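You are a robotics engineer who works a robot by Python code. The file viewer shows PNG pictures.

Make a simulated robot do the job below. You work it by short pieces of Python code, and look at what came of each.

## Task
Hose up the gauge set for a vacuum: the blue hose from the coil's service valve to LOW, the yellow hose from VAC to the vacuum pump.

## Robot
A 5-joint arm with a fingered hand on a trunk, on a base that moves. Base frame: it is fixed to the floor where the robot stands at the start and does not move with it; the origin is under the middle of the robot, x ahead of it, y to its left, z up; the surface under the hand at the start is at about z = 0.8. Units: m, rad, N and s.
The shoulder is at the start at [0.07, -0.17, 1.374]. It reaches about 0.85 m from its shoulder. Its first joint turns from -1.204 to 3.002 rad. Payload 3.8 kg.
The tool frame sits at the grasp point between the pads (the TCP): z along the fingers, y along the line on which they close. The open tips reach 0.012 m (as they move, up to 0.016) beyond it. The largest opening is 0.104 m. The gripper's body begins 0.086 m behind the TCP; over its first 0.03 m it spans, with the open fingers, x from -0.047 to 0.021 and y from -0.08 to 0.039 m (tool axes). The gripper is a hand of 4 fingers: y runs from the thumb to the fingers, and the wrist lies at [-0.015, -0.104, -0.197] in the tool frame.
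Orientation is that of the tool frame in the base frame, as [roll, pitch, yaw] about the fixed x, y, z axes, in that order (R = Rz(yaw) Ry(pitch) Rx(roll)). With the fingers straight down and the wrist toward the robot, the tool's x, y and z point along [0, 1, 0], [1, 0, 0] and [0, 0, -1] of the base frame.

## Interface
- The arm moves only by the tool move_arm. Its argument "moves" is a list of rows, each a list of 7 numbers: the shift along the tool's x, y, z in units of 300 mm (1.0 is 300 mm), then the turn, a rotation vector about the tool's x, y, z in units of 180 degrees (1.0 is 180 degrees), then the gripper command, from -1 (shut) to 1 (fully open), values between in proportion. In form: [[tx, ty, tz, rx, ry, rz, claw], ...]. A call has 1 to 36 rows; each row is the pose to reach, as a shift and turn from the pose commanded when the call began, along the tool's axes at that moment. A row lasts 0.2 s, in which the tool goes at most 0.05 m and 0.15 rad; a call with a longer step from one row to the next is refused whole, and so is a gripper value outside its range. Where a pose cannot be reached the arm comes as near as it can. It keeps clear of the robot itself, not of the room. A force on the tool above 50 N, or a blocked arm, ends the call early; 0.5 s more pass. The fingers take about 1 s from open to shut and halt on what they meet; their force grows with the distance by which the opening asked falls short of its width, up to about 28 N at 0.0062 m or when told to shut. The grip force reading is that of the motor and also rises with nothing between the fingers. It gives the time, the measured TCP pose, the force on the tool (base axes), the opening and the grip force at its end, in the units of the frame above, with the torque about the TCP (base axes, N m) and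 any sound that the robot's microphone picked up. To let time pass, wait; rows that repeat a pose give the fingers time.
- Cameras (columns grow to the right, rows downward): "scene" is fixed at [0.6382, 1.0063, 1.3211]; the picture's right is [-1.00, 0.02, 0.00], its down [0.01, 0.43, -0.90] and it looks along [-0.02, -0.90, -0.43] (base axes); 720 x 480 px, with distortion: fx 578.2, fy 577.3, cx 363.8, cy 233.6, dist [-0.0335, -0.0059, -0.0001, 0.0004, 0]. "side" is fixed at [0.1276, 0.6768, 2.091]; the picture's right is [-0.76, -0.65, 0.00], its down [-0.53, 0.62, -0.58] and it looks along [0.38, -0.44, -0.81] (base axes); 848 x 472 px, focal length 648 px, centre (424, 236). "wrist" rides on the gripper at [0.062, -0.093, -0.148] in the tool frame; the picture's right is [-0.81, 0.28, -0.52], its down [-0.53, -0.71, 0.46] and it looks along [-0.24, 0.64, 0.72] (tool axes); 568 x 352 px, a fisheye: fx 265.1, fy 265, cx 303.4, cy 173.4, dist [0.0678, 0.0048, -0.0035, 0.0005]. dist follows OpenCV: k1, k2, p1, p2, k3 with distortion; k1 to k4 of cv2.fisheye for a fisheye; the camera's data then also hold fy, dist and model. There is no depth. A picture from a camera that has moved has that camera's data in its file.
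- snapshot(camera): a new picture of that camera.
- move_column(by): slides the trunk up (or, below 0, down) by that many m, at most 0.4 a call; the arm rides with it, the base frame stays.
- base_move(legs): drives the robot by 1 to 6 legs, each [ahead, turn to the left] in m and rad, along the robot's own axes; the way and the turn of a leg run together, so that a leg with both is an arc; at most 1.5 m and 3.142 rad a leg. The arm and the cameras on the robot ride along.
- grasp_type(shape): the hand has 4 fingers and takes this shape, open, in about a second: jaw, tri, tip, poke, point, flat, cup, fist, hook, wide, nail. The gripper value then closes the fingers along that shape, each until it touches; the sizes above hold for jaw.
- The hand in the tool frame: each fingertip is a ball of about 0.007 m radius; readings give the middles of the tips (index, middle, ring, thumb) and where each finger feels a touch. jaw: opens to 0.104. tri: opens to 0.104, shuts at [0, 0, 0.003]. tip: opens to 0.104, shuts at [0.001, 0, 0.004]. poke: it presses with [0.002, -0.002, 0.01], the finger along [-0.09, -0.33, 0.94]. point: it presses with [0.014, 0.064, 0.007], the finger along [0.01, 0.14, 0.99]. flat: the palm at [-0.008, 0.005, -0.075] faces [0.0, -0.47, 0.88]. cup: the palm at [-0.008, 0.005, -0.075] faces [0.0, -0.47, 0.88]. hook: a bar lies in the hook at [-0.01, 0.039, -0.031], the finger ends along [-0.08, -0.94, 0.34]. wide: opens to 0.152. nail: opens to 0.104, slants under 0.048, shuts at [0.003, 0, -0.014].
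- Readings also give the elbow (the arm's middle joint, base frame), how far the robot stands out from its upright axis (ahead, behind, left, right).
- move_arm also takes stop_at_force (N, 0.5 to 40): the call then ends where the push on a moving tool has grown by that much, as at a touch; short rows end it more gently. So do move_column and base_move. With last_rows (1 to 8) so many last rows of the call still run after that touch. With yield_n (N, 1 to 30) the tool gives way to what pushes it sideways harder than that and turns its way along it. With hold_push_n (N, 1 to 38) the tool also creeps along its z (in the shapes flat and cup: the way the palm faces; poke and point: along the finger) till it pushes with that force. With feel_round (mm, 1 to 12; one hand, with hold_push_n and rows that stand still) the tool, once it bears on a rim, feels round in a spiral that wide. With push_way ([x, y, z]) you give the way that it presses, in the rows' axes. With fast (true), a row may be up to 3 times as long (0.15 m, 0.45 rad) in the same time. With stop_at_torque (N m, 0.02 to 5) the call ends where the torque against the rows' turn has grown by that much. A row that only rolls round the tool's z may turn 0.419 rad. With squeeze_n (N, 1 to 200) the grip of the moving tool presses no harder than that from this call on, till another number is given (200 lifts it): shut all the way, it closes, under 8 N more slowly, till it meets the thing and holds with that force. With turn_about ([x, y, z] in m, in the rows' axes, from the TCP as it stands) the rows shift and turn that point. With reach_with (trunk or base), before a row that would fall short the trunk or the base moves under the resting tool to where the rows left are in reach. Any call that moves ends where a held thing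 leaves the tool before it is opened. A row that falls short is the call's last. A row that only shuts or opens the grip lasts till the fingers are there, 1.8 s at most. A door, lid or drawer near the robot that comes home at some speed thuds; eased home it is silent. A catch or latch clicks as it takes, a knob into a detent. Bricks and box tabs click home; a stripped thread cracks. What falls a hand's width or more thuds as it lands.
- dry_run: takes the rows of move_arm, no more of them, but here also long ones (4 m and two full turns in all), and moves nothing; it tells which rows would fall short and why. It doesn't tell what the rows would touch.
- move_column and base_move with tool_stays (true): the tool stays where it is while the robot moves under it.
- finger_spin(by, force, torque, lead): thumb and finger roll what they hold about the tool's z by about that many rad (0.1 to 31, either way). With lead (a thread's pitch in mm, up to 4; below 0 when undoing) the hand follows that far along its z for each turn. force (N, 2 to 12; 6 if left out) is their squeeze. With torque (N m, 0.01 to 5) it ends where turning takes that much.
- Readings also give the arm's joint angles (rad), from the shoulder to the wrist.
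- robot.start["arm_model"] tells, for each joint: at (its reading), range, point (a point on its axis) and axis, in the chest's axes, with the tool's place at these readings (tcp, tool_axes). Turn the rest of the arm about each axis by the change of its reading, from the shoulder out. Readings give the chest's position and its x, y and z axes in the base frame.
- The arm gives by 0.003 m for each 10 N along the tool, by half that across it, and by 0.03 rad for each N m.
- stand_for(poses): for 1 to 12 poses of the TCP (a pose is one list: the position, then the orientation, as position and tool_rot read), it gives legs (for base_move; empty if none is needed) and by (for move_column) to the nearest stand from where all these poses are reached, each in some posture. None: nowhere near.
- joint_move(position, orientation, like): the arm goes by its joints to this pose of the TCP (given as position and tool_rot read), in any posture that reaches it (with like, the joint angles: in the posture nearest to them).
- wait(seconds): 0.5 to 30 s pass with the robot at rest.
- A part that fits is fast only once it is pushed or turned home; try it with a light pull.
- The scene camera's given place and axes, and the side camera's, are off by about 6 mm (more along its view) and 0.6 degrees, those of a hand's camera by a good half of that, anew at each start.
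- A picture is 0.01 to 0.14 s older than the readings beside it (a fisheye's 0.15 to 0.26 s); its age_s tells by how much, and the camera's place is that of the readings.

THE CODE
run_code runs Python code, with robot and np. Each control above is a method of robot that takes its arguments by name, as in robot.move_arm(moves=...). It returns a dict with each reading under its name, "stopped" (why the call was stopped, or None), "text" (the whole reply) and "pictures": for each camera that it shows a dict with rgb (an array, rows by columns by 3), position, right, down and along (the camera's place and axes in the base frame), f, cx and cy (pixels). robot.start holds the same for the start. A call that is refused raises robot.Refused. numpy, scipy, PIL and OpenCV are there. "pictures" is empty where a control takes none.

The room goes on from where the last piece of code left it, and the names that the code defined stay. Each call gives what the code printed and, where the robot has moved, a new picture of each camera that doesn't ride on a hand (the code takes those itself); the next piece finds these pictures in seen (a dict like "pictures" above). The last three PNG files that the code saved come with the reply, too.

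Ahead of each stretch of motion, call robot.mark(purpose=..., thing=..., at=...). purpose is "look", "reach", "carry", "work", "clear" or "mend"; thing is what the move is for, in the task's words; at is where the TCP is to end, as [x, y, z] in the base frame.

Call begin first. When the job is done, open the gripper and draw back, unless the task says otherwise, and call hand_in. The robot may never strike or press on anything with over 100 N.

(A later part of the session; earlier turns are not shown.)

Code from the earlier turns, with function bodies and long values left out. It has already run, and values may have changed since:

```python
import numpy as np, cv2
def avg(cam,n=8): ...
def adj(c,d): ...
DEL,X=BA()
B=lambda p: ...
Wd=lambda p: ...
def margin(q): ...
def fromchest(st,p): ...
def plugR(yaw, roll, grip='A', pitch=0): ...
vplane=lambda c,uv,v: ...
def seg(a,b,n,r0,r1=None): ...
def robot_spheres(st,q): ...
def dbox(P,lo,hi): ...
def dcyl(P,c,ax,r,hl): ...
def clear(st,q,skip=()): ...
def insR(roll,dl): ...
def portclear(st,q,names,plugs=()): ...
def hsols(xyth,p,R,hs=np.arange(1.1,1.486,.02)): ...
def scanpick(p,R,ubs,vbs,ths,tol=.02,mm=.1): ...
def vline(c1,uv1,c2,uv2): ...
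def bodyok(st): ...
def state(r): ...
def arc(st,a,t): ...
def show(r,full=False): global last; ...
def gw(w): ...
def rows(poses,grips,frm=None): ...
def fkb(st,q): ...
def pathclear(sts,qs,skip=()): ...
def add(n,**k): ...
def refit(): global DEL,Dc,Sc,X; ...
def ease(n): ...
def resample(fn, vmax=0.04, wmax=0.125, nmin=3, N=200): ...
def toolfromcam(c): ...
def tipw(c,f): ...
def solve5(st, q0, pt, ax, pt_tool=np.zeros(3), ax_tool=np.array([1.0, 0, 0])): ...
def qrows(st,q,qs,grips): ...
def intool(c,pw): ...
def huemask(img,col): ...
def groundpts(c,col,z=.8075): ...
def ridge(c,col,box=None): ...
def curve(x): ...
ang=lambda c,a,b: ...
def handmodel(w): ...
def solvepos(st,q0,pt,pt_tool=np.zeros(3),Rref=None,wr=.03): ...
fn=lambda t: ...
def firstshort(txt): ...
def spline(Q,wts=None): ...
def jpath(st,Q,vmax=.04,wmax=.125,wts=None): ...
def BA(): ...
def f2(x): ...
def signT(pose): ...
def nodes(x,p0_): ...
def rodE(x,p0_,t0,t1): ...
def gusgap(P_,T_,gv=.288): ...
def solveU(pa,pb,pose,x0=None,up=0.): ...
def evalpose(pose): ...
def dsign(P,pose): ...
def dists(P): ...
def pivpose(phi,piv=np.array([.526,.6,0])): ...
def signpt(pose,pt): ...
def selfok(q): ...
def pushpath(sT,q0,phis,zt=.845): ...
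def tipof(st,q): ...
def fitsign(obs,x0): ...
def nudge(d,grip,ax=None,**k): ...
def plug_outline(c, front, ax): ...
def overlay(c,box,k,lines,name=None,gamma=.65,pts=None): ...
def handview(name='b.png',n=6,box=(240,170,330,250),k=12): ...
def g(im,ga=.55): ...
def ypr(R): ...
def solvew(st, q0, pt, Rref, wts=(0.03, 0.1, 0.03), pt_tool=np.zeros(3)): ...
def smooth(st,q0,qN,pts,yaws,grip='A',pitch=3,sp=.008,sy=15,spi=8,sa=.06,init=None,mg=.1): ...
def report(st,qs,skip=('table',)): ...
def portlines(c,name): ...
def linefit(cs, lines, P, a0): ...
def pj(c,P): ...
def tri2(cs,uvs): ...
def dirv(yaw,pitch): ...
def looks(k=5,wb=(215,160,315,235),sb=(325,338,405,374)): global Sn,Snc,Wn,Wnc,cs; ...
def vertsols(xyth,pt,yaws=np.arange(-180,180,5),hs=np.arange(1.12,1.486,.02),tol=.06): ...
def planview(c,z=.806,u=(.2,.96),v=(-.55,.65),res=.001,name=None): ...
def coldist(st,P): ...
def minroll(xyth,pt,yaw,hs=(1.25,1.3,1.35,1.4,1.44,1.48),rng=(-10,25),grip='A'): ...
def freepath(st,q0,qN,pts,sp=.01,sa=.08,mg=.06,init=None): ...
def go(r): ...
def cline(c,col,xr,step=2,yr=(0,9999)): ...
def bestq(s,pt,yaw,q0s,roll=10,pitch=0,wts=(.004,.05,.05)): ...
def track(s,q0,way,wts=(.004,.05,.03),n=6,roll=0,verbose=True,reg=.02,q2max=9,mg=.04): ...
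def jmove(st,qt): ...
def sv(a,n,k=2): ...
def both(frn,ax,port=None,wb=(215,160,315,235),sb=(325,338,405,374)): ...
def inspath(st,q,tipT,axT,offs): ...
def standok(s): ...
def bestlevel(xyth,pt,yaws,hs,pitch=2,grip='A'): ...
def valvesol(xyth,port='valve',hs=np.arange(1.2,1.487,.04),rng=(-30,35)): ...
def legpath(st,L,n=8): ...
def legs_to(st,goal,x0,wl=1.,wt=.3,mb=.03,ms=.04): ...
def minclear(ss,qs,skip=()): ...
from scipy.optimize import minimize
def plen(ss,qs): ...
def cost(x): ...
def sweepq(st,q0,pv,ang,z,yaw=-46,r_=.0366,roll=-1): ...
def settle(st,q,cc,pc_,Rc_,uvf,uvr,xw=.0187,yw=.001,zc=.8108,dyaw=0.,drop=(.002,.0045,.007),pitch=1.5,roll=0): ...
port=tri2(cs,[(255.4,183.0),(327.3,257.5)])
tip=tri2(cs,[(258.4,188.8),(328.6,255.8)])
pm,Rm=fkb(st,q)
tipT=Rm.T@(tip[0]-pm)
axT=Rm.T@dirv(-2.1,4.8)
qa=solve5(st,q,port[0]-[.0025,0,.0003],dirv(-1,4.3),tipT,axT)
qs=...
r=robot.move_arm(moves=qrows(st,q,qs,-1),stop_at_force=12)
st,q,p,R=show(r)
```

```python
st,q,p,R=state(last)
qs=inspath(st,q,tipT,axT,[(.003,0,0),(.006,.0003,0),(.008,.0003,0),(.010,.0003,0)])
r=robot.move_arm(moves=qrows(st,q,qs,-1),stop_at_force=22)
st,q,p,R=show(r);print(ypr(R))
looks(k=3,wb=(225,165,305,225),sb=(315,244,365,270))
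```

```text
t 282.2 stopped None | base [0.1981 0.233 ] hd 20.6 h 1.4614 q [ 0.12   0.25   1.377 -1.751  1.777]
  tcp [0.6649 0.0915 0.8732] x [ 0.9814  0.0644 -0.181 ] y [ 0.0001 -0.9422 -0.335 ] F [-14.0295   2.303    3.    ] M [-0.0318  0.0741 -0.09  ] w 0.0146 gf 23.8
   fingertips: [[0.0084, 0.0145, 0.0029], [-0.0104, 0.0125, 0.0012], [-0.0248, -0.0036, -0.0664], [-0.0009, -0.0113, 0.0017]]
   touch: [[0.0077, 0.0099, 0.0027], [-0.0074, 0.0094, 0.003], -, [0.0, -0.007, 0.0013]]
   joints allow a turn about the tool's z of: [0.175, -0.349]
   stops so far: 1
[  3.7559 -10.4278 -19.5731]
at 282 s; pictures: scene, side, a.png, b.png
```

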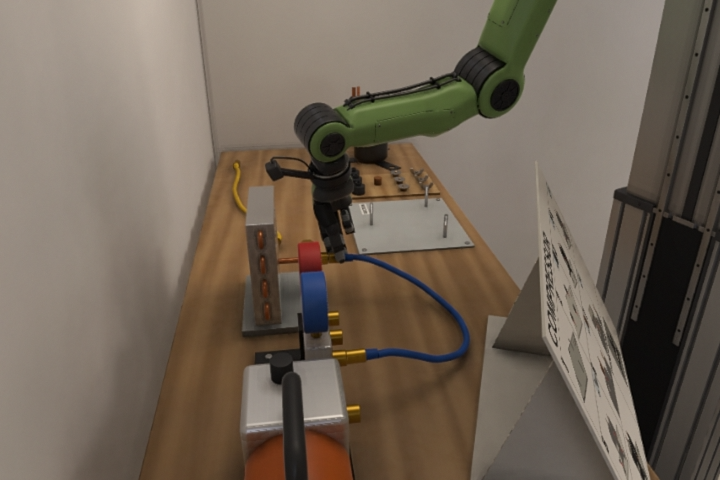

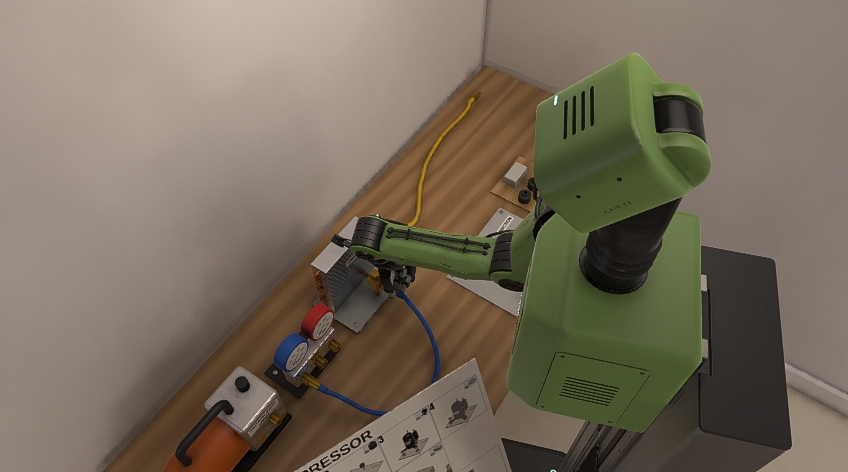

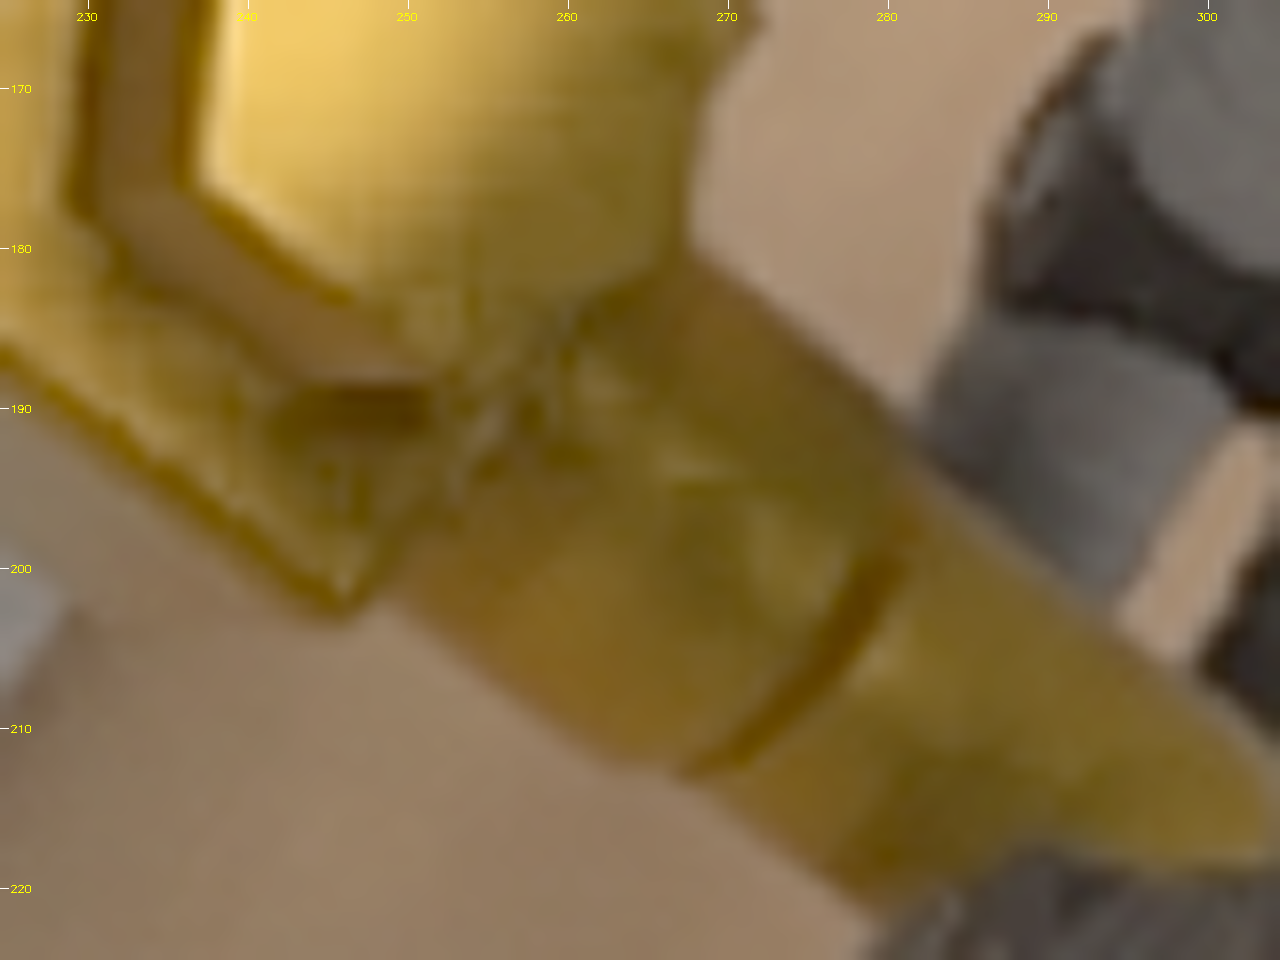

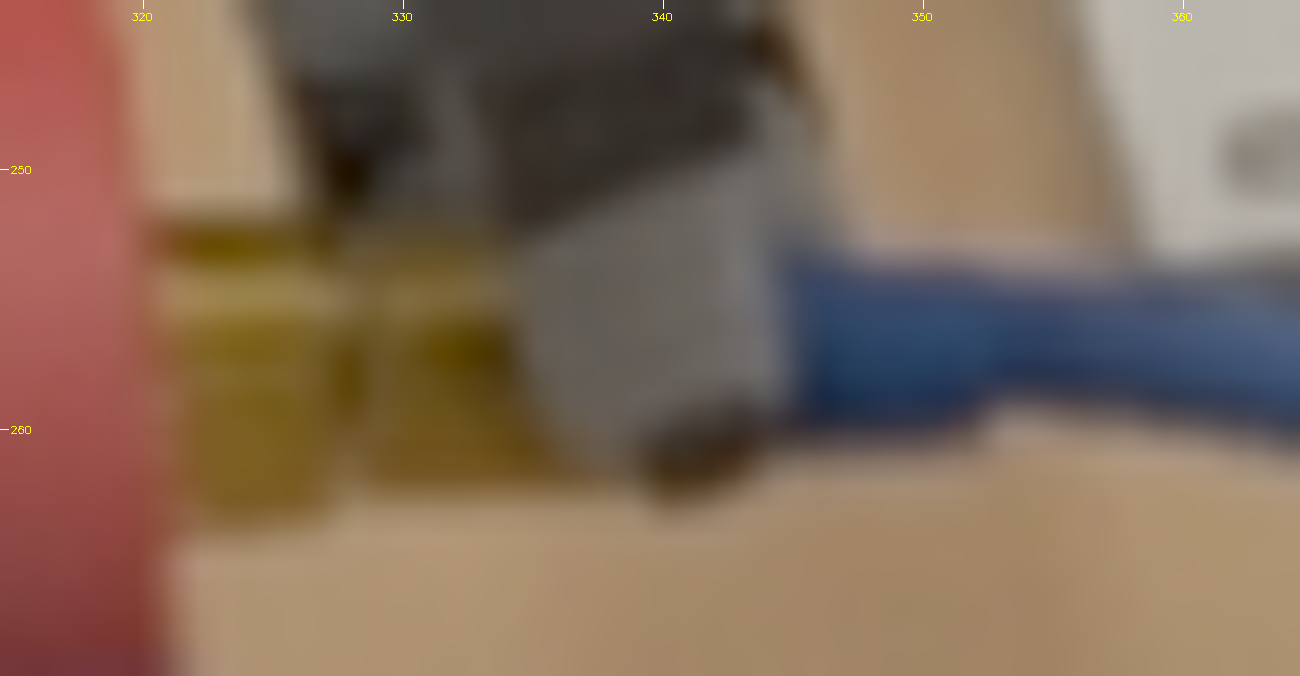

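```python
st,q,p,R=state(last)
qs=inspath(st,q,tipT,axT,[(.001,.001,.001),(.0025,.0012,.0012),(.004,.0012,.0012)])
r=robot.move_arm(moves=qrows(st,q,qs,-1),stop_at_force=12)
st,q,p,R=show(r);print(ypr(R))
looks(k=3,wb=(225,165,305,225),sb=(315,244,365,270))
```

```text
t 283.1 stopped None | base [0.1976 0.2325] hd 20.6 h 1.4614 q [ 0.131  0.25   1.363 -1.754  1.775]
  tcp [0.6663 0.0897 0.8734] x [ 0.9806  0.0595 -0.1869] y [-0.0066 -0.9423 -0.3346] F [-17.8265  -0.9883   3.    ] M [-0.0372  0.115  -0.15  ] w 0.0146 gf 24.0
   fingertips: [[0.0079, 0.0136, 0.0024], [-0.0104, 0.0125, 0.0012], [-0.0248, -0.0036, -0.0664], [-0.001, -0.0107, 0.0019]]
   touch: [[0.0083, 0.01, 0.003], [-0.0071, 0.0093, 0.0032], -, [0.0005, -0.0062, 0.0026]]
   joints allow a turn about the tool's z of: [0.175, -0.349]
   heard: snap
   stops so far: 1
[  3.4695 -10.7716 -19.5502]
at 283 s; pictures: scene, side, a.png, b.png
```

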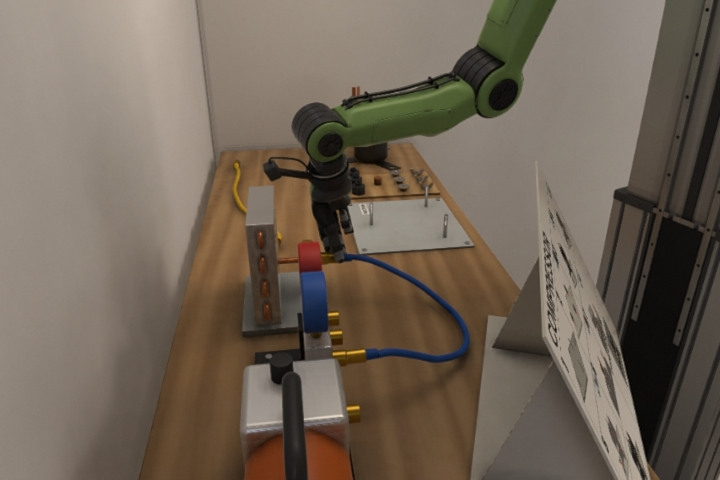

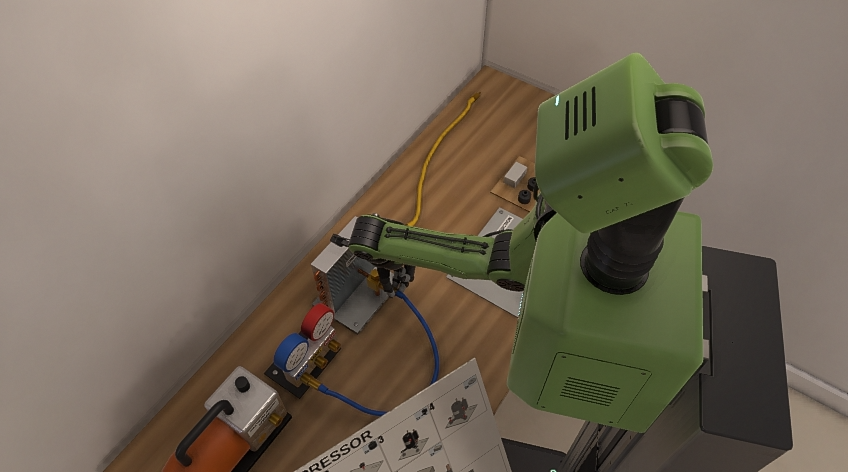

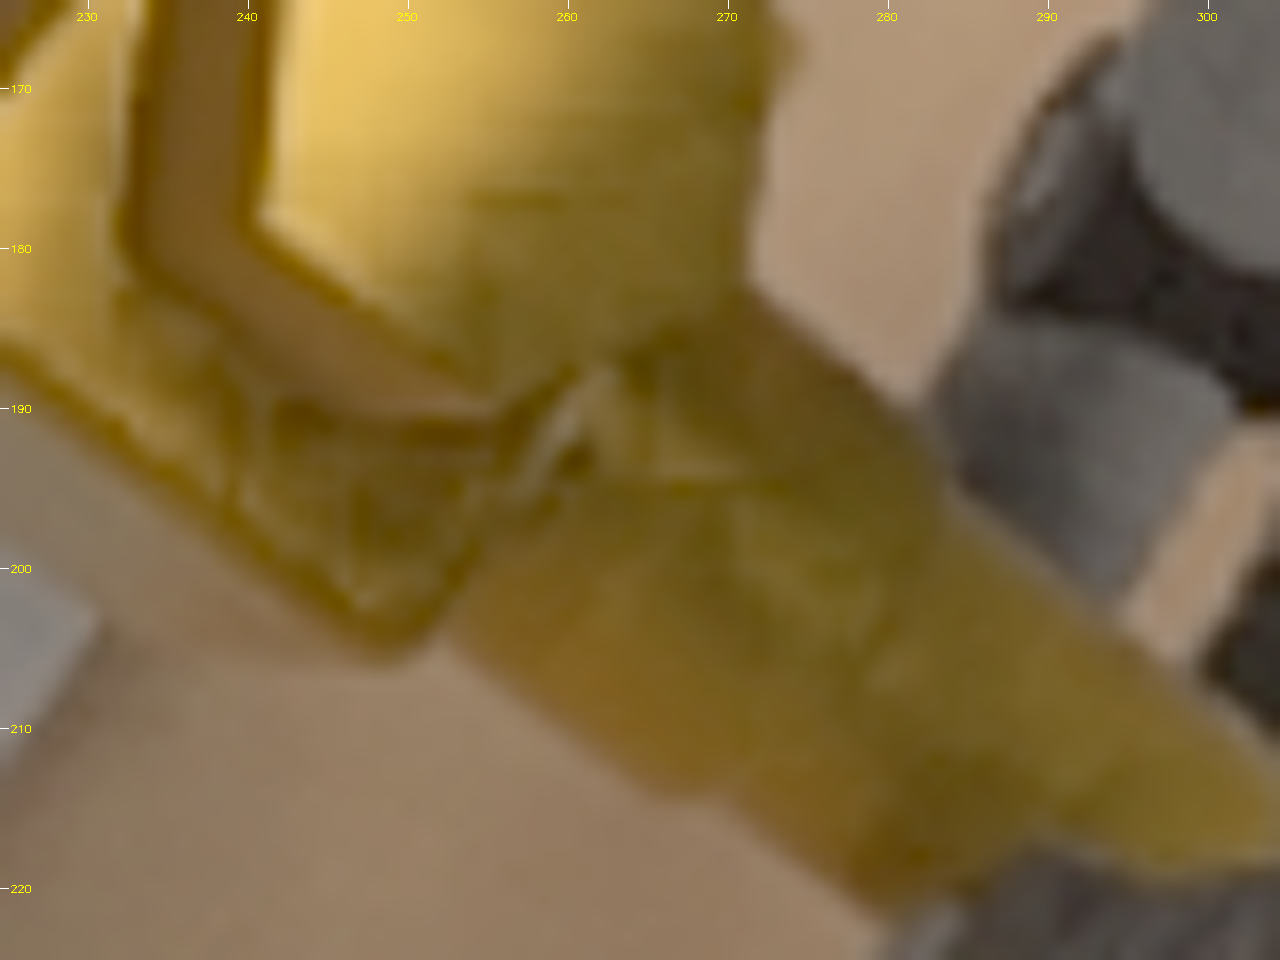

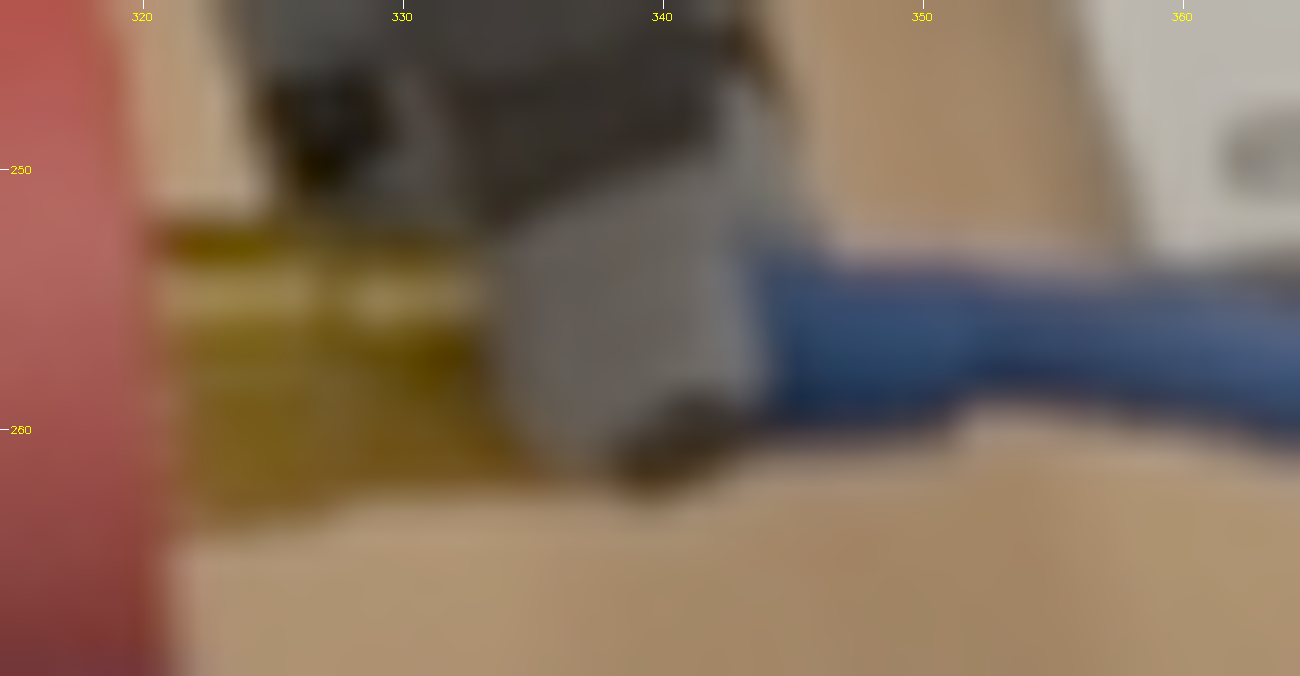

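```python
st,q,p,R=state(last);p_before=p.copy()
qs=inspath(st,q,tipT,axT,[(x,0,0) for x in (-.005,-.010,-.0135,-.015,-.015,-.015)])
r=robot.move_arm(moves=qrows(st,q,qs,-1))
st,q,p,R=go(r);print(B(r['mean force']),p-p_before)
looks(k=2,wb=(225,165,305,225),sb=(315,244,365,270))
```

```text
t 284.4 stopped None | base [0.2029 0.2324] hd 20.6 h 1.4617 q [ 0.101  0.25   1.414 -1.752  1.784]
  tcp [0.6665 0.0927 0.8736] x [ 0.9839  0.0636 -0.1672] y [ 0.0033 -0.9409 -0.3386] F [ 2.0437  0.2704 -0.7   ] M [-0.0176  0.0221 -0.01  ] w 0.0141 gf 23.7
   mean force: [2.97, 0.48, -0.35]
   fingertips: [[0.0087, 0.0147, 0.0043], [-0.0089, 0.0129, 0.0022], [-0.0248, -0.0036, -0.0664], [0.0011, -0.0107, 0.002]]
   touch: [[0.0086, 0.0112, 0.0025], [-0.0083, 0.0089, 0.0028], -, [0.0015, -0.0062, 0.0026]]
   joints allow a turn about the tool's z of: [0.0, -0.349]
   stops so far: 1
[ 3.0052  0.1407 -0.35  ] [0.0001 0.003  0.0002]
at 284 s; pictures: scene, side, a.png, b.png
```

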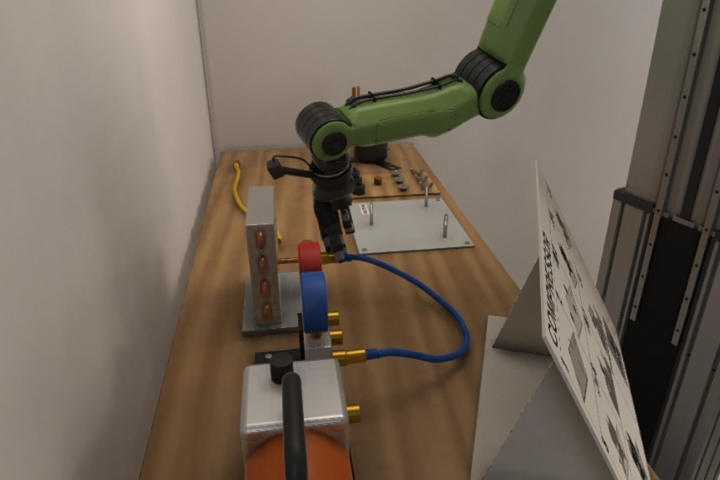

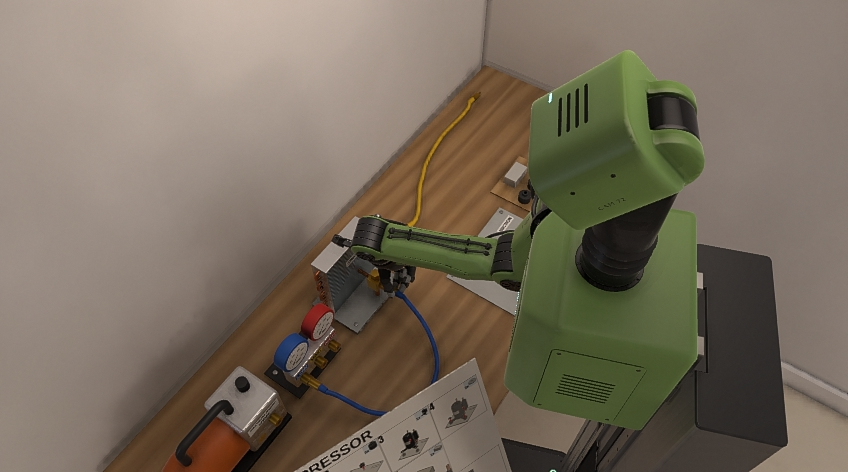

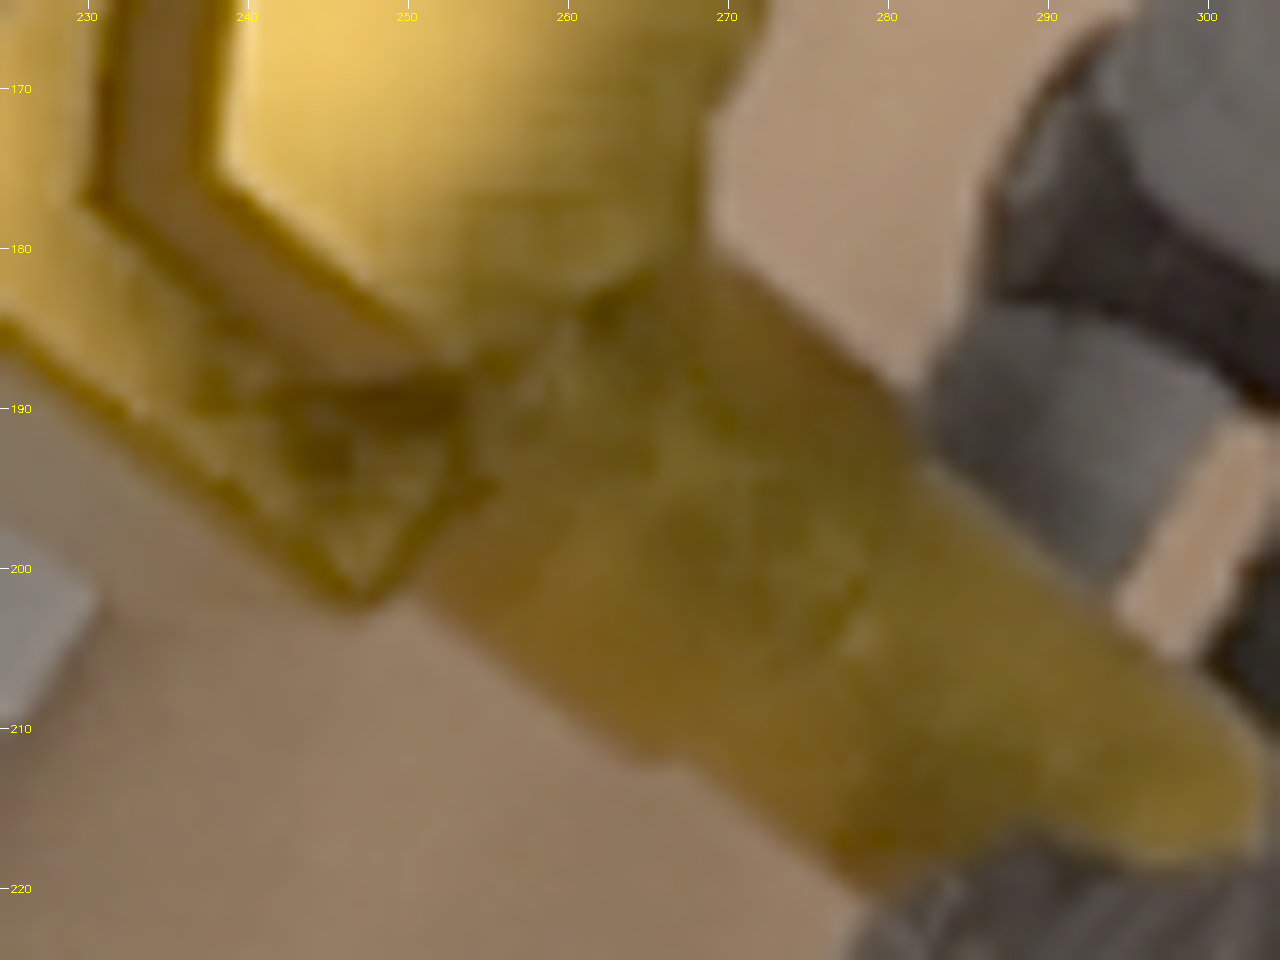

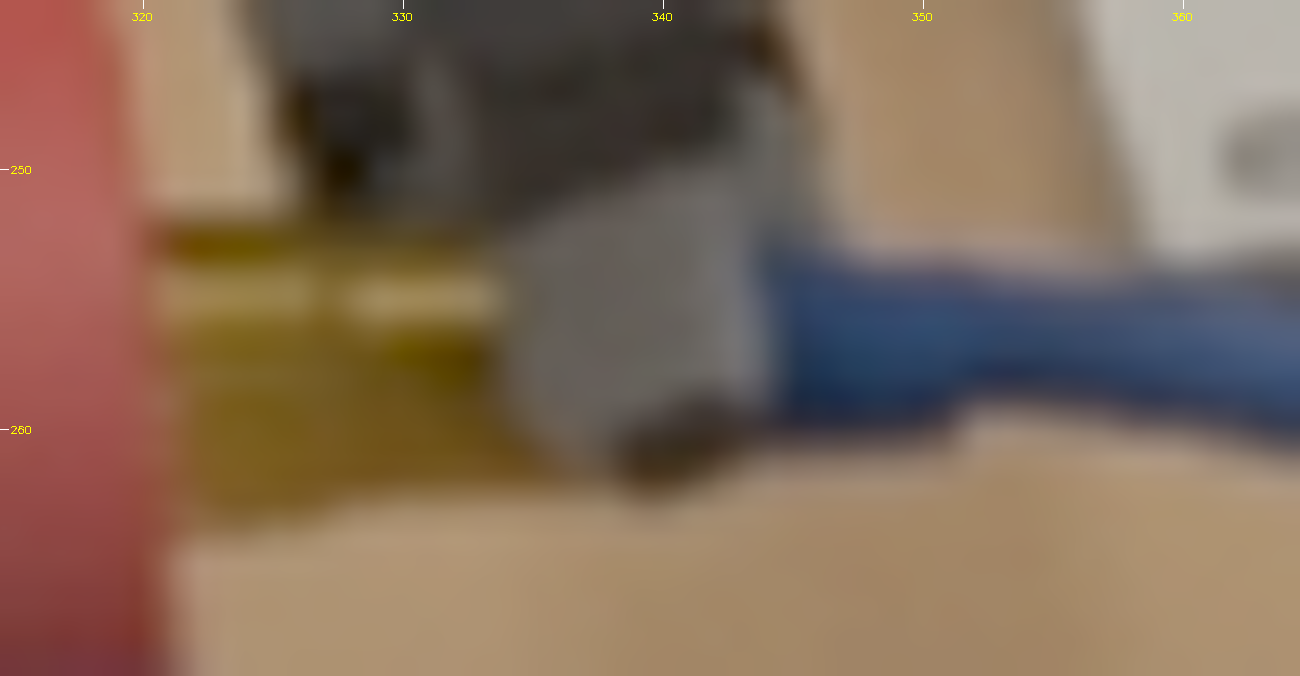

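```python
st,q,p,R=state(last)
Dn=avg('side',5);Dnc=adj(Dn,DEL['D']);planview(Dnc,z=.8108,u=(.7,.92),v=(-.62,0),res=.0005,name='a.png')
yN=76.;frY=np.array([.7775,-.0795,.8108]);ptY=frY-.0187*dirv(yN,0);ptY[2]=.812
for th in (45,50,55,60,65):
  for du,dv in((0,0),(-.03,0),(0,-.04),(-.03,-.04),(-.06,-.04),(0,-.08),(-.03,-.08)):
    s=(st[0]+du,st[1]+dv,np.radians(th),st[3])
    qq=solvew(s,np.array([-.5,.8,1.,-.3,1.6]),ptY,plugR(np.radians(yN),0,'A',np.radians(2.5)),wts=(.02,.1,.1))
    b=valvesol(s[:3],'pump',hs=[s[3]],rng=(-5,45))
    print(th,du,dv,qq.round(2),ypr(fkb(s,qq)[1]).round(1),pathclear([s],[qq],skip=('table',)),'body %.3f'%bodyok(s),'| pump',None if b is None else (round(np.degrees(b[0])),b[3].round(2),pathclear([s],[b[3]],skip=('table',))))
```

```text
45 0 0 [-0.43  0.76  0.8  -0.1   1.47] [76.   2.5  2.2] {'coil': 0.068} body 0.103 | pump (35, array([ 0.21,  0.03,  1.31, -1.54,  2.35]), {'sign': 0.015, 'gauge': 0.023, 'pump': 0.017})
45 -0.03 0 [-0.3   0.74  0.63 -0.02  1.39] [76.   2.5  4.8] {'coil': 0.073} body 0.133 | pump (33, array([ 0.3 ,  0.06,  1.18, -1.53,  2.34]), {'sign': 0.021, 'gauge': 0.024, 'pump': 0.017})
45 0 -0.04 [-0.44  0.74  0.95 -0.24  1.47] [76.   2.5  1.3] {'coil': 0.066} body 0.103 | pump (38, array([ 0.27, -0.02,  1.21, -1.47,  2.36]), {'sign': 0.026, 'gauge': 0.021, 'pump': 0.017})
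45 -0.03 -0.04 [-0.33  0.73  0.81 -0.18  1.4 ] [76.   2.5  3.6] {'coil': 0.071} body 0.133 | pump (36, array([ 0.37,  0.02,  1.08, -1.46,  2.35]), {'sign': 0.033, 'gauge': 0.022, 'pump': 0.017})
45 -0.06 -0.04 [-0.19  0.72  0.63 -0.1   1.31] [76.   2.5  5.9] {'coil': 0.075} body 0.163 | pump (34, array([ 0.47,  0.04,  0.91, -1.42,  2.34]), {'sign': 0.046, 'gauge': 0.023, 'pump': 0.017})
45 0 -0.08 [-0.43  0.72  1.06 -0.36  1.44] [76.   2.5  0.6] {'coil': 0.065} body 0.103 | pump (41, array([ 0.35, -0.05,  1.09, -1.39,  2.37]), {'sign': 0.04, 'gauge': 0.019, 'pump': 0.018})
45 -0.03 -0.08 [-0.32  0.71  0.94 -0.31  1.39] [76.   2.5  2.6] {'coil': 0.069} body 0.133 | pump (39, array([ 0.45, -0.02,  0.94, -1.37,  2.37]), {'sign': 0.05, 'gauge': 0.02, 'pump': 0.017})
50 0 0 [-0.51  0.77  0.75 -0.04  1.59] [76.   2.5  0.4] {'coil': 0.064} body 0.094 | pump (30, array([ 0.2 ,  0.09,  1.32, -1.62,  2.42]), {'sign': 0.021, 'gauge': 0.025, 'pump': 0.017})
50 -0.03 0 [-0.36  0.76  0.56  0.04  1.5 ] [76.   2.5  3.3] {'coil': 0.07} body 0.124 | pump (27, array([ 0.29,  0.12,  1.19, -1.6 ,  2.4 ]), {'sign': 0.025, 'gauge': 0.025, 'pump': 0.017})
50 0 -0.04 [-0.53  0.77  0.92 -0.2   1.6 ] [76.   2.5 -0.3] {'coil': 0.063} body 0.094 | pump (33, array([ 0.27,  0.04,  1.23, -1.55,  2.43]), {'sign': 0.031, 'gauge': 0.024, 'pump': 0.017})
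50 -0.03 -0.04 [-0.42  0.76  0.78 -0.14  1.53] [76.   2.5  2.1] {'coil': 0.068} body 0.124 | pump (31, array([ 0.36,  0.08,  1.09, -1.53,  2.41]), {'sign': 0.036, 'gauge': 0.024, 'pump': 0.017})
50 -0.06 -0.04 [-0.27  0.74  0.58 -0.05  1.44] [76.   2.5  4.7] {'coil': 0.073} body 0.154 | pump (29, array([ 0.46,  0.11,  0.93, -1.49,  2.39]), {'sign': 0.046, 'gauge': 0.025, 'pump': 0.017})
50 0 -0.08 [-0.52  0.75  1.04 -0.33  1.58] [76.   2.5 -0.7] {'coil': 0.062} body 0.094 | pump (36, array([ 0.34,  0.01,  1.12, -1.46,  2.44]), {'sign': 0.043, 'gauge': 0.022, 'pump': 0.017})
50 -0.03 -0.08 [-0.42  0.74  0.92 -0.28  1.52] [76.   2.5  1.5] {'coil': 0.066} body 0.124 | pump (34, array([ 0.44,  0.04,  0.96, -1.44,  2.43]), {'sign': 0.051, 'gauge': 0.023, 'pump': 0.017})
55 0 0 [-0.57  0.76  0.67  0.03  1.68] [76.   2.5 -1.3] {'coil': 0.061} body 0.085 | pump (24, array([ 0.2 ,  0.14,  1.31, -1.69,  2.49]), {'sign': 0.029, 'gauge': 0.026, 'pump': 0.017})
55 -0.03 0 [-0.4   0.75  0.45  0.12  1.59] [76.   2.5  2. ] {'coil': 0.067} body 0.115 | pump (22, array([ 0.29,  0.17,  1.17, -1.68,  2.46]), {'sign': 0.031, 'gauge': 0.027, 'pump': 0.017})
55 0 -0.04 [-0.61  0.77  0.86 -0.14  1.71] [76.   2.5 -2. ] {'coil': 0.06} body 0.085 | pump (27, array([ 0.27,  0.1 ,  1.22, -1.63,  2.5 ]), {'sign': 0.037, 'gauge': 0.025, 'pump': 0.017})
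55 -0.03 -0.04 [-0.49  0.77  0.72 -0.08  1.65] [76.   2.5  0.7] {'coil': 0.065} body 0.115 | pump (25, array([ 0.36,  0.14,  1.08, -1.61,  2.47]), {'sign': 0.041, 'gauge': 0.026, 'pump': 0.017})
55 -0.06 -0.04 [-0.33  0.76  0.5   0.02  1.55] [76.   2.5  3.6] {'coil': 0.071} body 0.145 | pump (24, array([ 0.46,  0.17,  0.92, -1.56,  2.44]), {'sign': 0.049, 'gauge': 0.026, 'pump': 0.017})
55 0 -0.08 [-0.61  0.77  1.   -0.28  1.71] [76.   2.5 -2.2] {'coil': 0.059} body 0.085 | pump (31, array([ 0.34,  0.07,  1.12, -1.55,  2.51]), {'sign': 0.048, 'gauge': 0.024, 'pump': 0.017})
55 -0.03 -0.08 [-0.51  0.77  0.88 -0.23  1.65] [76.   2.5  0.2] {'coil': 0.064} body 0.115 | pump (29, array([ 0.44,  0.1 ,  0.96, -1.52,  2.48]), {'sign': 0.054, 'gauge': 0.025, 'pump': 0.017})
60 0 0 [-0.6   0.75  0.55  0.12  1.76] [76.   2.5 -2.7] {'coil': 0.058} body 0.077 | pump (17, array([ 0.21,  0.2 ,  1.27, -1.77,  2.55]), {'sign': 0.037, 'gauge': 0.029, 'pump': 0.016})
60 -0.03 0 [-0.33  0.73  0.17  0.28  1.6 ] [75.7  1.9  1.9] {'coil': 0.066} body 0.107 | pump (15, array([ 0.29,  0.23,  1.13, -1.75,  2.52]), {'sign': 0.037, 'gauge': 0.031, 'pump': 0.016})
60 0 -0.04 [-0.67  0.77  0.79 -0.07  1.81] [76.   2.5 -3.6] {'coil': 0.057} body 0.077 | pump (21, array([ 0.28,  0.16,  1.19, -1.71,  2.56]), {'sign': 0.045, 'gauge': 0.027, 'pump': 0.017})
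60 -0.03 -0.04 [-0.55  0.76  0.64 -0.01  1.74] [76.   2.5 -0.7] {'coil': 0.062} body 0.107 | pump (19, array([ 0.37,  0.19,  1.04, -1.68,  2.52]), {'sign': 0.046, 'gauge': 0.028, 'pump': 0.016})
60 -0.06 -0.04 [-0.35  0.75  0.36  0.12  1.62] [76.   2.5  2.7] {'coil': 0.069} body 0.137 | pump (18, array([ 0.46,  0.23,  0.88, -1.62,  2.49]), {'sign': 0.051, 'gauge': 0.029, 'pump': 0.016})
60 0 -0.08 [-0.68  0.77  0.95 -0.22  1.82] [76.   2.5 -3.7] {'coil': 0.056} body 0.077 | pump (25, array([ 0.36,  0.13,  1.09, -1.63,  2.56]), {'sign': 0.055, 'gauge': 0.026, 'pump': 0.017})
60 -0.03 -0.08 [-0.58  0.77  0.83 -0.17  1.77] [76.   2.5 -1.2] {'coil': 0.061} body 0.107 | pump (23, array([ 0.45,  0.16,  0.93, -1.59,  2.53]), {'sign': 0.059, 'gauge': 0.027, 'pump': 0.017})
65 0 0 [-0.57  0.71  0.35  0.26  1.79] [76.   2.5 -3.4] {'coil': 0.057} body 0.069 | pump (10, array([ 0.23,  0.25,  1.2 , -1.85,  2.6 ]), {'sign': 0.044, 'gauge': 0.035, 'pump': 0.016})
65 -0.03 0 [-0.4   0.71  0.17  0.19  1.69] [73.1 -2.4  0.9] {'coil': 0.051} body 0.099 | pump (8, array([ 0.31,  0.28,  1.06, -1.81,  2.56]), {'sign': 0.042, 'gauge': 0.036, 'pump': 0.016})
65 0 -0.04 [-0.71  0.74  0.7   0.01  1.89] [76.   2.5 -5.1] {'coil': 0.054} body 0.069 | pump (14, array([ 0.3 ,  0.21,  1.12, -1.78,  2.6 ]), {'sign': 0.051, 'gauge': 0.032, 'pump': 0.016})
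65 -0.03 -0.04 [-0.57  0.74  0.51  0.09  1.82] [76.   2.5 -2. ] {'coil': 0.06} body 0.099 | pump (12, array([ 0.38,  0.25,  0.98, -1.74,  2.57]), {'sign': 0.051, 'gauge': 0.033, 'pump': 0.016})
65 -0.06 -0.04 [-0.32  0.73  0.17  0.18  1.66] [74.4 -0.   2.4] {'coil': 0.061} body 0.129 | pump (12, array([ 0.47,  0.28,  0.81, -1.67,  2.53]), {'sign': 0.051, 'gauge': 0.033, 'pump': 0.016})
65 0 -0.08 [-0.74  0.76  0.89 -0.15  1.92] [76.   2.4 -5.3] {'coil': 0.053} body 0.069 | pump (18, array([ 0.38,  0.18,  1.02, -1.71,  2.61]), {'sign': 0.061, 'gauge': 0.029, 'pump': 0.016})
65 -0.03 -0.08 [-0.64  0.76  0.76 -0.1   1.87] [76.   2.5 -2.6] {'coil': 0.058} body 0.099 | pump (16, array([ 0.47,  0.22,  0.86, -1.65,  2.58]), {'sign': 0.061, 'gauge': 0.03, 'pump': 0.016})
at 284 s; pictures: a.png
```

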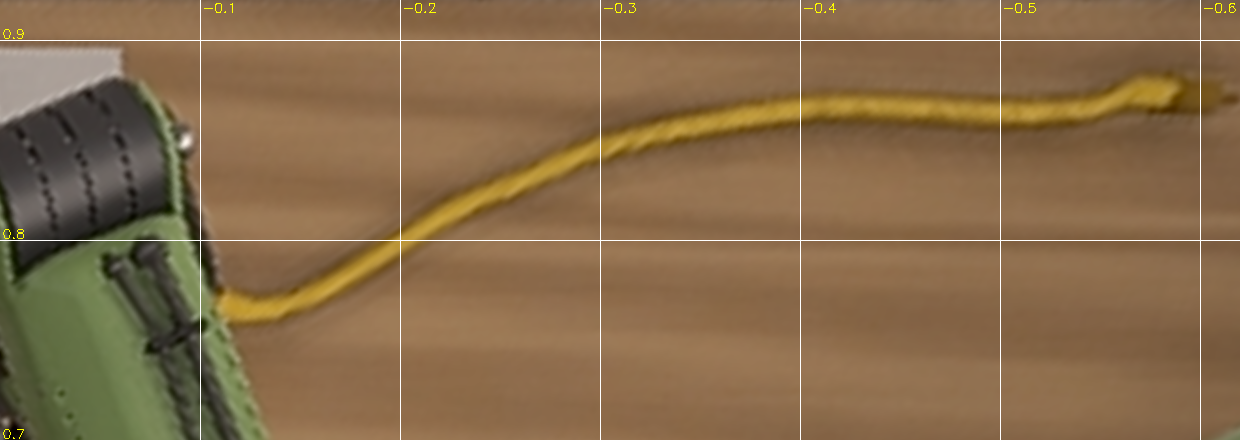

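```python
st,q,p,R=state(last)
L=np.array([[-.045,np.radians(55.5)-st[2]]]);S=legpath(st,L,10);sG=S[-1];print(np.round(sG,3),min(coldist(s,(.265,.269)) for s in S))
qHov=solvew(sG,np.array([-.5,.8,1.,-.3,1.6]),ptY+[-.004,-.004,.04],plugR(np.radians(yN),0,'A',np.radians(2.5)),wts=(.02,.1,.1));print(qHov.round(2),ypr(fkb(sG,qHov)[1]))
Q0=[q]+inspath(st,q,tipT,axT,[(-.003,-.005,.016),(-.012,-.016,.045)]);qs0=Q0[-1];p0=fkb(st,qs0)[0]
def travel(st,q,p,S,qHov,lo=[-1,.3,1.0,-1.9,1.2],hi=[.3,1.3,2.4,-.2,2.5],cl=.05,n=1500):
    S2=[st]+S[1::2];sG=S[-1]
    def cost(qt):
        c=minclear(S2,[qt]*len(S2))
        ln=np.linalg.norm(fkb(st,qt)[0]-p)+plen(S2,[qt]*len(S2))+np.linalg.norm(fkb(sG,qt)[0]-fkb(sG,qHov)[0])
        return .7*(np.linalg.norm(qt-q)+np.linalg.norm(qt-qHov))+2*ln+60*max(0,cl-c)+20*max(0,.12-margin(qt))+20*max(0,.1-selfok(qt))+10*max(0,qt[1]-1.3)
    rng=np.random.default_rng(0);C=[]
    for i in range(n):
        x=rng.uniform(lo,hi)
        if fkb(st,x)[0][2]>.9: C.append((cost(x),x))
    C.sort(key=lambda a:a[0]);best=None
    for c0,x0 in C[:3]:
        o=minimize(cost,x0,method='Nelder-Mead',options=dict(maxfev=400,xatol=.01,fatol=.005));qt=o.x
        print(qt.round(2),round(o.fun,2),fkb(st,qt)[0].round(3),ypr(fkb(st,qt)[1]).round(0),fkb(sG,qt)[0].round(3),pathclear([st]+S,[qt]*(len(S)+1)))
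        if best is None or o.fun<best.fun: best=o
    return best.x
qt=travel(st,qs0,p0,S,qHov)
```

```text
[0.168 0.205 0.969 1.462] 0.12110867856524295
[-0.71  0.88  0.93 -0.14  1.85] [75.9978  2.4964 -0.4023]
[-0.3   0.38  1.78 -1.53  1.91] 3.07 [0.6   0.027 0.877] [  8.   3. -16.] [0.611 0.263 0.877] {'sign': 0.062, 'gauge': 0.051, 'coil': 0.047, 'parts': 0.05, 'table': 0.058}
[-0.42  0.42  1.85 -1.29  1.81] 3.12 [0.596 0.026 0.878] [ 20.  10. -17.] [0.608 0.261 0.878] {'sign': 0.067, 'gauge': 0.053, 'coil': 0.048, 'parts': 0.05, 'table': 0.059}
[-0.23  0.35  1.72 -1.67  1.85] 3.03 [0.593 0.026 0.874] [  7.  -5. -15.] [0.606 0.259 0.874] {'sign': 0.059, 'gauge': 0.05, 'coil': 0.049, 'parts': 0.05, 'table': 0.056}
at 284 s; pictures: none, as the robot has not moved
```

```python
from scipy.interpolate import CubicSpline
def curve(P,n=40):
    P=np.array(P);s=np.r_[0,np.cumsum(np.linalg.norm(np.diff(P,axis=0),axis=1))];return CubicSpline(s,P)(np.linspace(0,s[-1],n))
BLUE=curve([(.685,.091,.87),(.646,.091,.87),(.60,.10,.863),(.55,.13,.848),(.50,.19,.83),(.485,.26,.825),(.52,.325,.838),(.58,.35,.858),(.646,.353,.87),(.685,.353,.87)])
Snn=adj(avg('scene',3),DEL['S'])
im=g(Snn['rgb'],.7).copy()
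overlay(Snn,(300,220,520,400),6,[pj(Snn,BLUE)],'a.png')
HOSES={'blue':BLUE}
_dists0=dists
def dists(P):
    D=_dists0(P)
    for k,C in HOSES.items(): D[k]=np.linalg.norm(P[:,None,:]-C[None],axis=2).min(1)-.008
    return D
qt=travel(st,qs0,p0,S,qHov,cl=.055)
```

```text
[-0.22  0.36  1.99 -1.84  1.82] 3.3 [0.61  0.062 0.948] [ 10.   1. -17.] [0.6   0.298 0.948] {'sign': 0.068, 'gauge': 0.056, 'coil': 0.067, 'blue': 0.055}
[-0.63  0.58  2.08 -0.99  1.82] 3.39 [0.605 0.05  0.948] [ 37.  25. -13.] [0.602 0.285 0.948] {'gauge': 0.053, 'coil': 0.066, 'blue': 0.054}
[-0.57  0.66  2.06 -1.5   1.92] 3.38 [ 0.577 -0.049  0.944] [23.  4. -6.] [0.636 0.189 0.944] {'gauge': 0.062, 'coil': 0.052, 'parts': 0.071, 'blue': 0.054}
at 284 s; pictures: a.png
```

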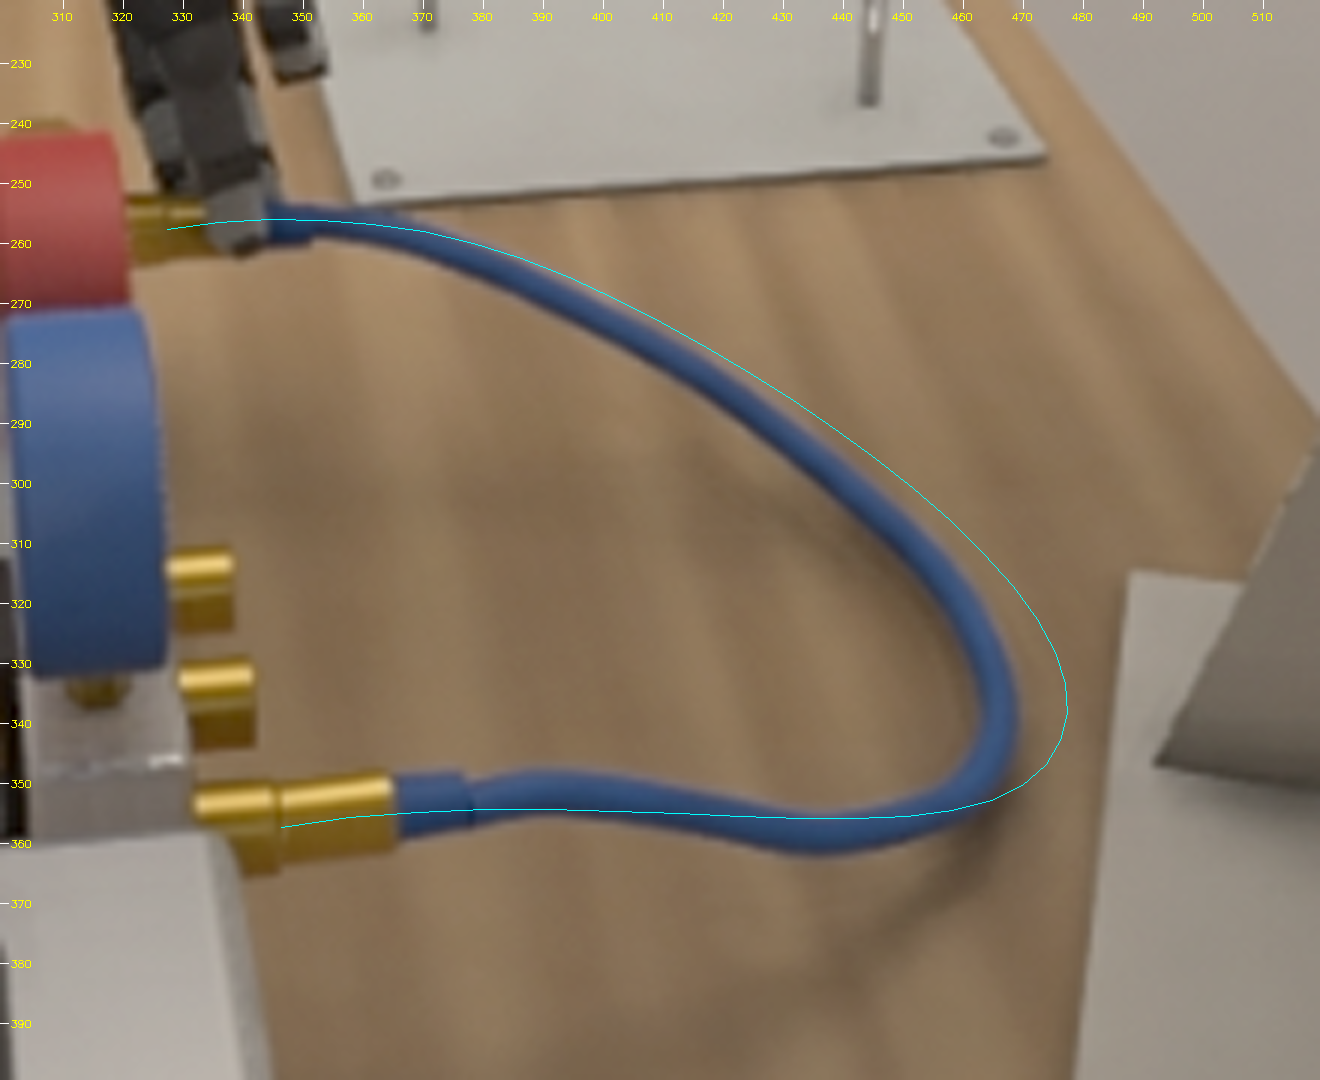

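```python
for qt in([-.65,.75,2.05,-1.35,1.92],[-.75,.85,2.05,-1.25,1.92],[-.85,.95,2.0,-1.15,1.92],[-.9,1.0,1.95,-1.2,1.92],[-.95,1.05,1.9,-1.2,1.95]):
    qt=np.array(qt);print(qt,fkb(st,qt)[0].round(3),ypr(fkb(st,qt)[1]).round(0),fkb(sG,qt)[0].round(3),pathclear([st]+S,[qt]*(len(S)+1)))
    a=[qs0+(qt-qs0)*t for t in np.linspace(0,1,8)];b=[qt+(qHov-qt)*t for t in np.linspace(0,1,8)]
    print('    in',pathclear([st]*8,a),'out',pathclear([sG]*8,b))
```

```text
[-0.65  0.75  2.05 -1.35  1.92] [ 0.583 -0.065  0.945] [30.  6. -4.] [0.65  0.178 0.945] {'gauge': 0.06, 'coil': 0.043, 'parts': 0.072, 'blue': 0.054}
    in {'coil': 0.039, 'parts': 0.055, 'blue': 0.036} out {'gauge': 0.06, 'coil': -0.015, 'table': 0.032, 'blue': -0.005}
[-0.75  0.85  2.05 -1.25  1.92] [ 0.573 -0.086  0.947] [37.  4. -3.] [0.654 0.155 0.947] {'gauge': 0.077, 'coil': 0.042, 'parts': 0.075, 'blue': 0.057}
    in {'coil': 0.039, 'parts': 0.052, 'blue': 0.036} out {'gauge': 0.077, 'coil': -0.014, 'table': 0.036, 'blue': 0.01}
[-0.85  0.95  2.   -1.15  1.92] [ 0.558 -0.123  0.941] [43. -1. -2.] [0.663 0.117 0.941] {'coil': 0.031, 'parts': 0.07, 'blue': 0.052}
    in {'coil': 0.039, 'parts': 0.045, 'blue': 0.036} out {'coil': -0.005, 'table': 0.039, 'blue': 0.016}
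[-0.9   1.    1.95 -1.2   1.92] [ 0.54 -0.17  0.94] [42. -8.  1.] [0.675 0.068 0.94 ] {'coil': 0.026, 'parts': 0.069, 'blue': 0.054}
    in {'coil': 0.039, 'parts': 0.038, 'blue': 0.036} out {'coil': -0.003, 'table': 0.039, 'blue': 0.042}
[-0.95  1.05  1.9  -1.2   1.95] [ 0.53  -0.207  0.942] [ 41. -13.   3.] [0.687 0.031 0.942] {'coil': 0.03, 'parts': 0.071, 'blue': 0.072}
    in {'coil': 0.039, 'parts': 0.034, 'blue': 0.036} out {'coil': 0.003, 'table': 0.039, 'blue': 0.07}
at 284 s; pictures: none, as the robot has not moved
```

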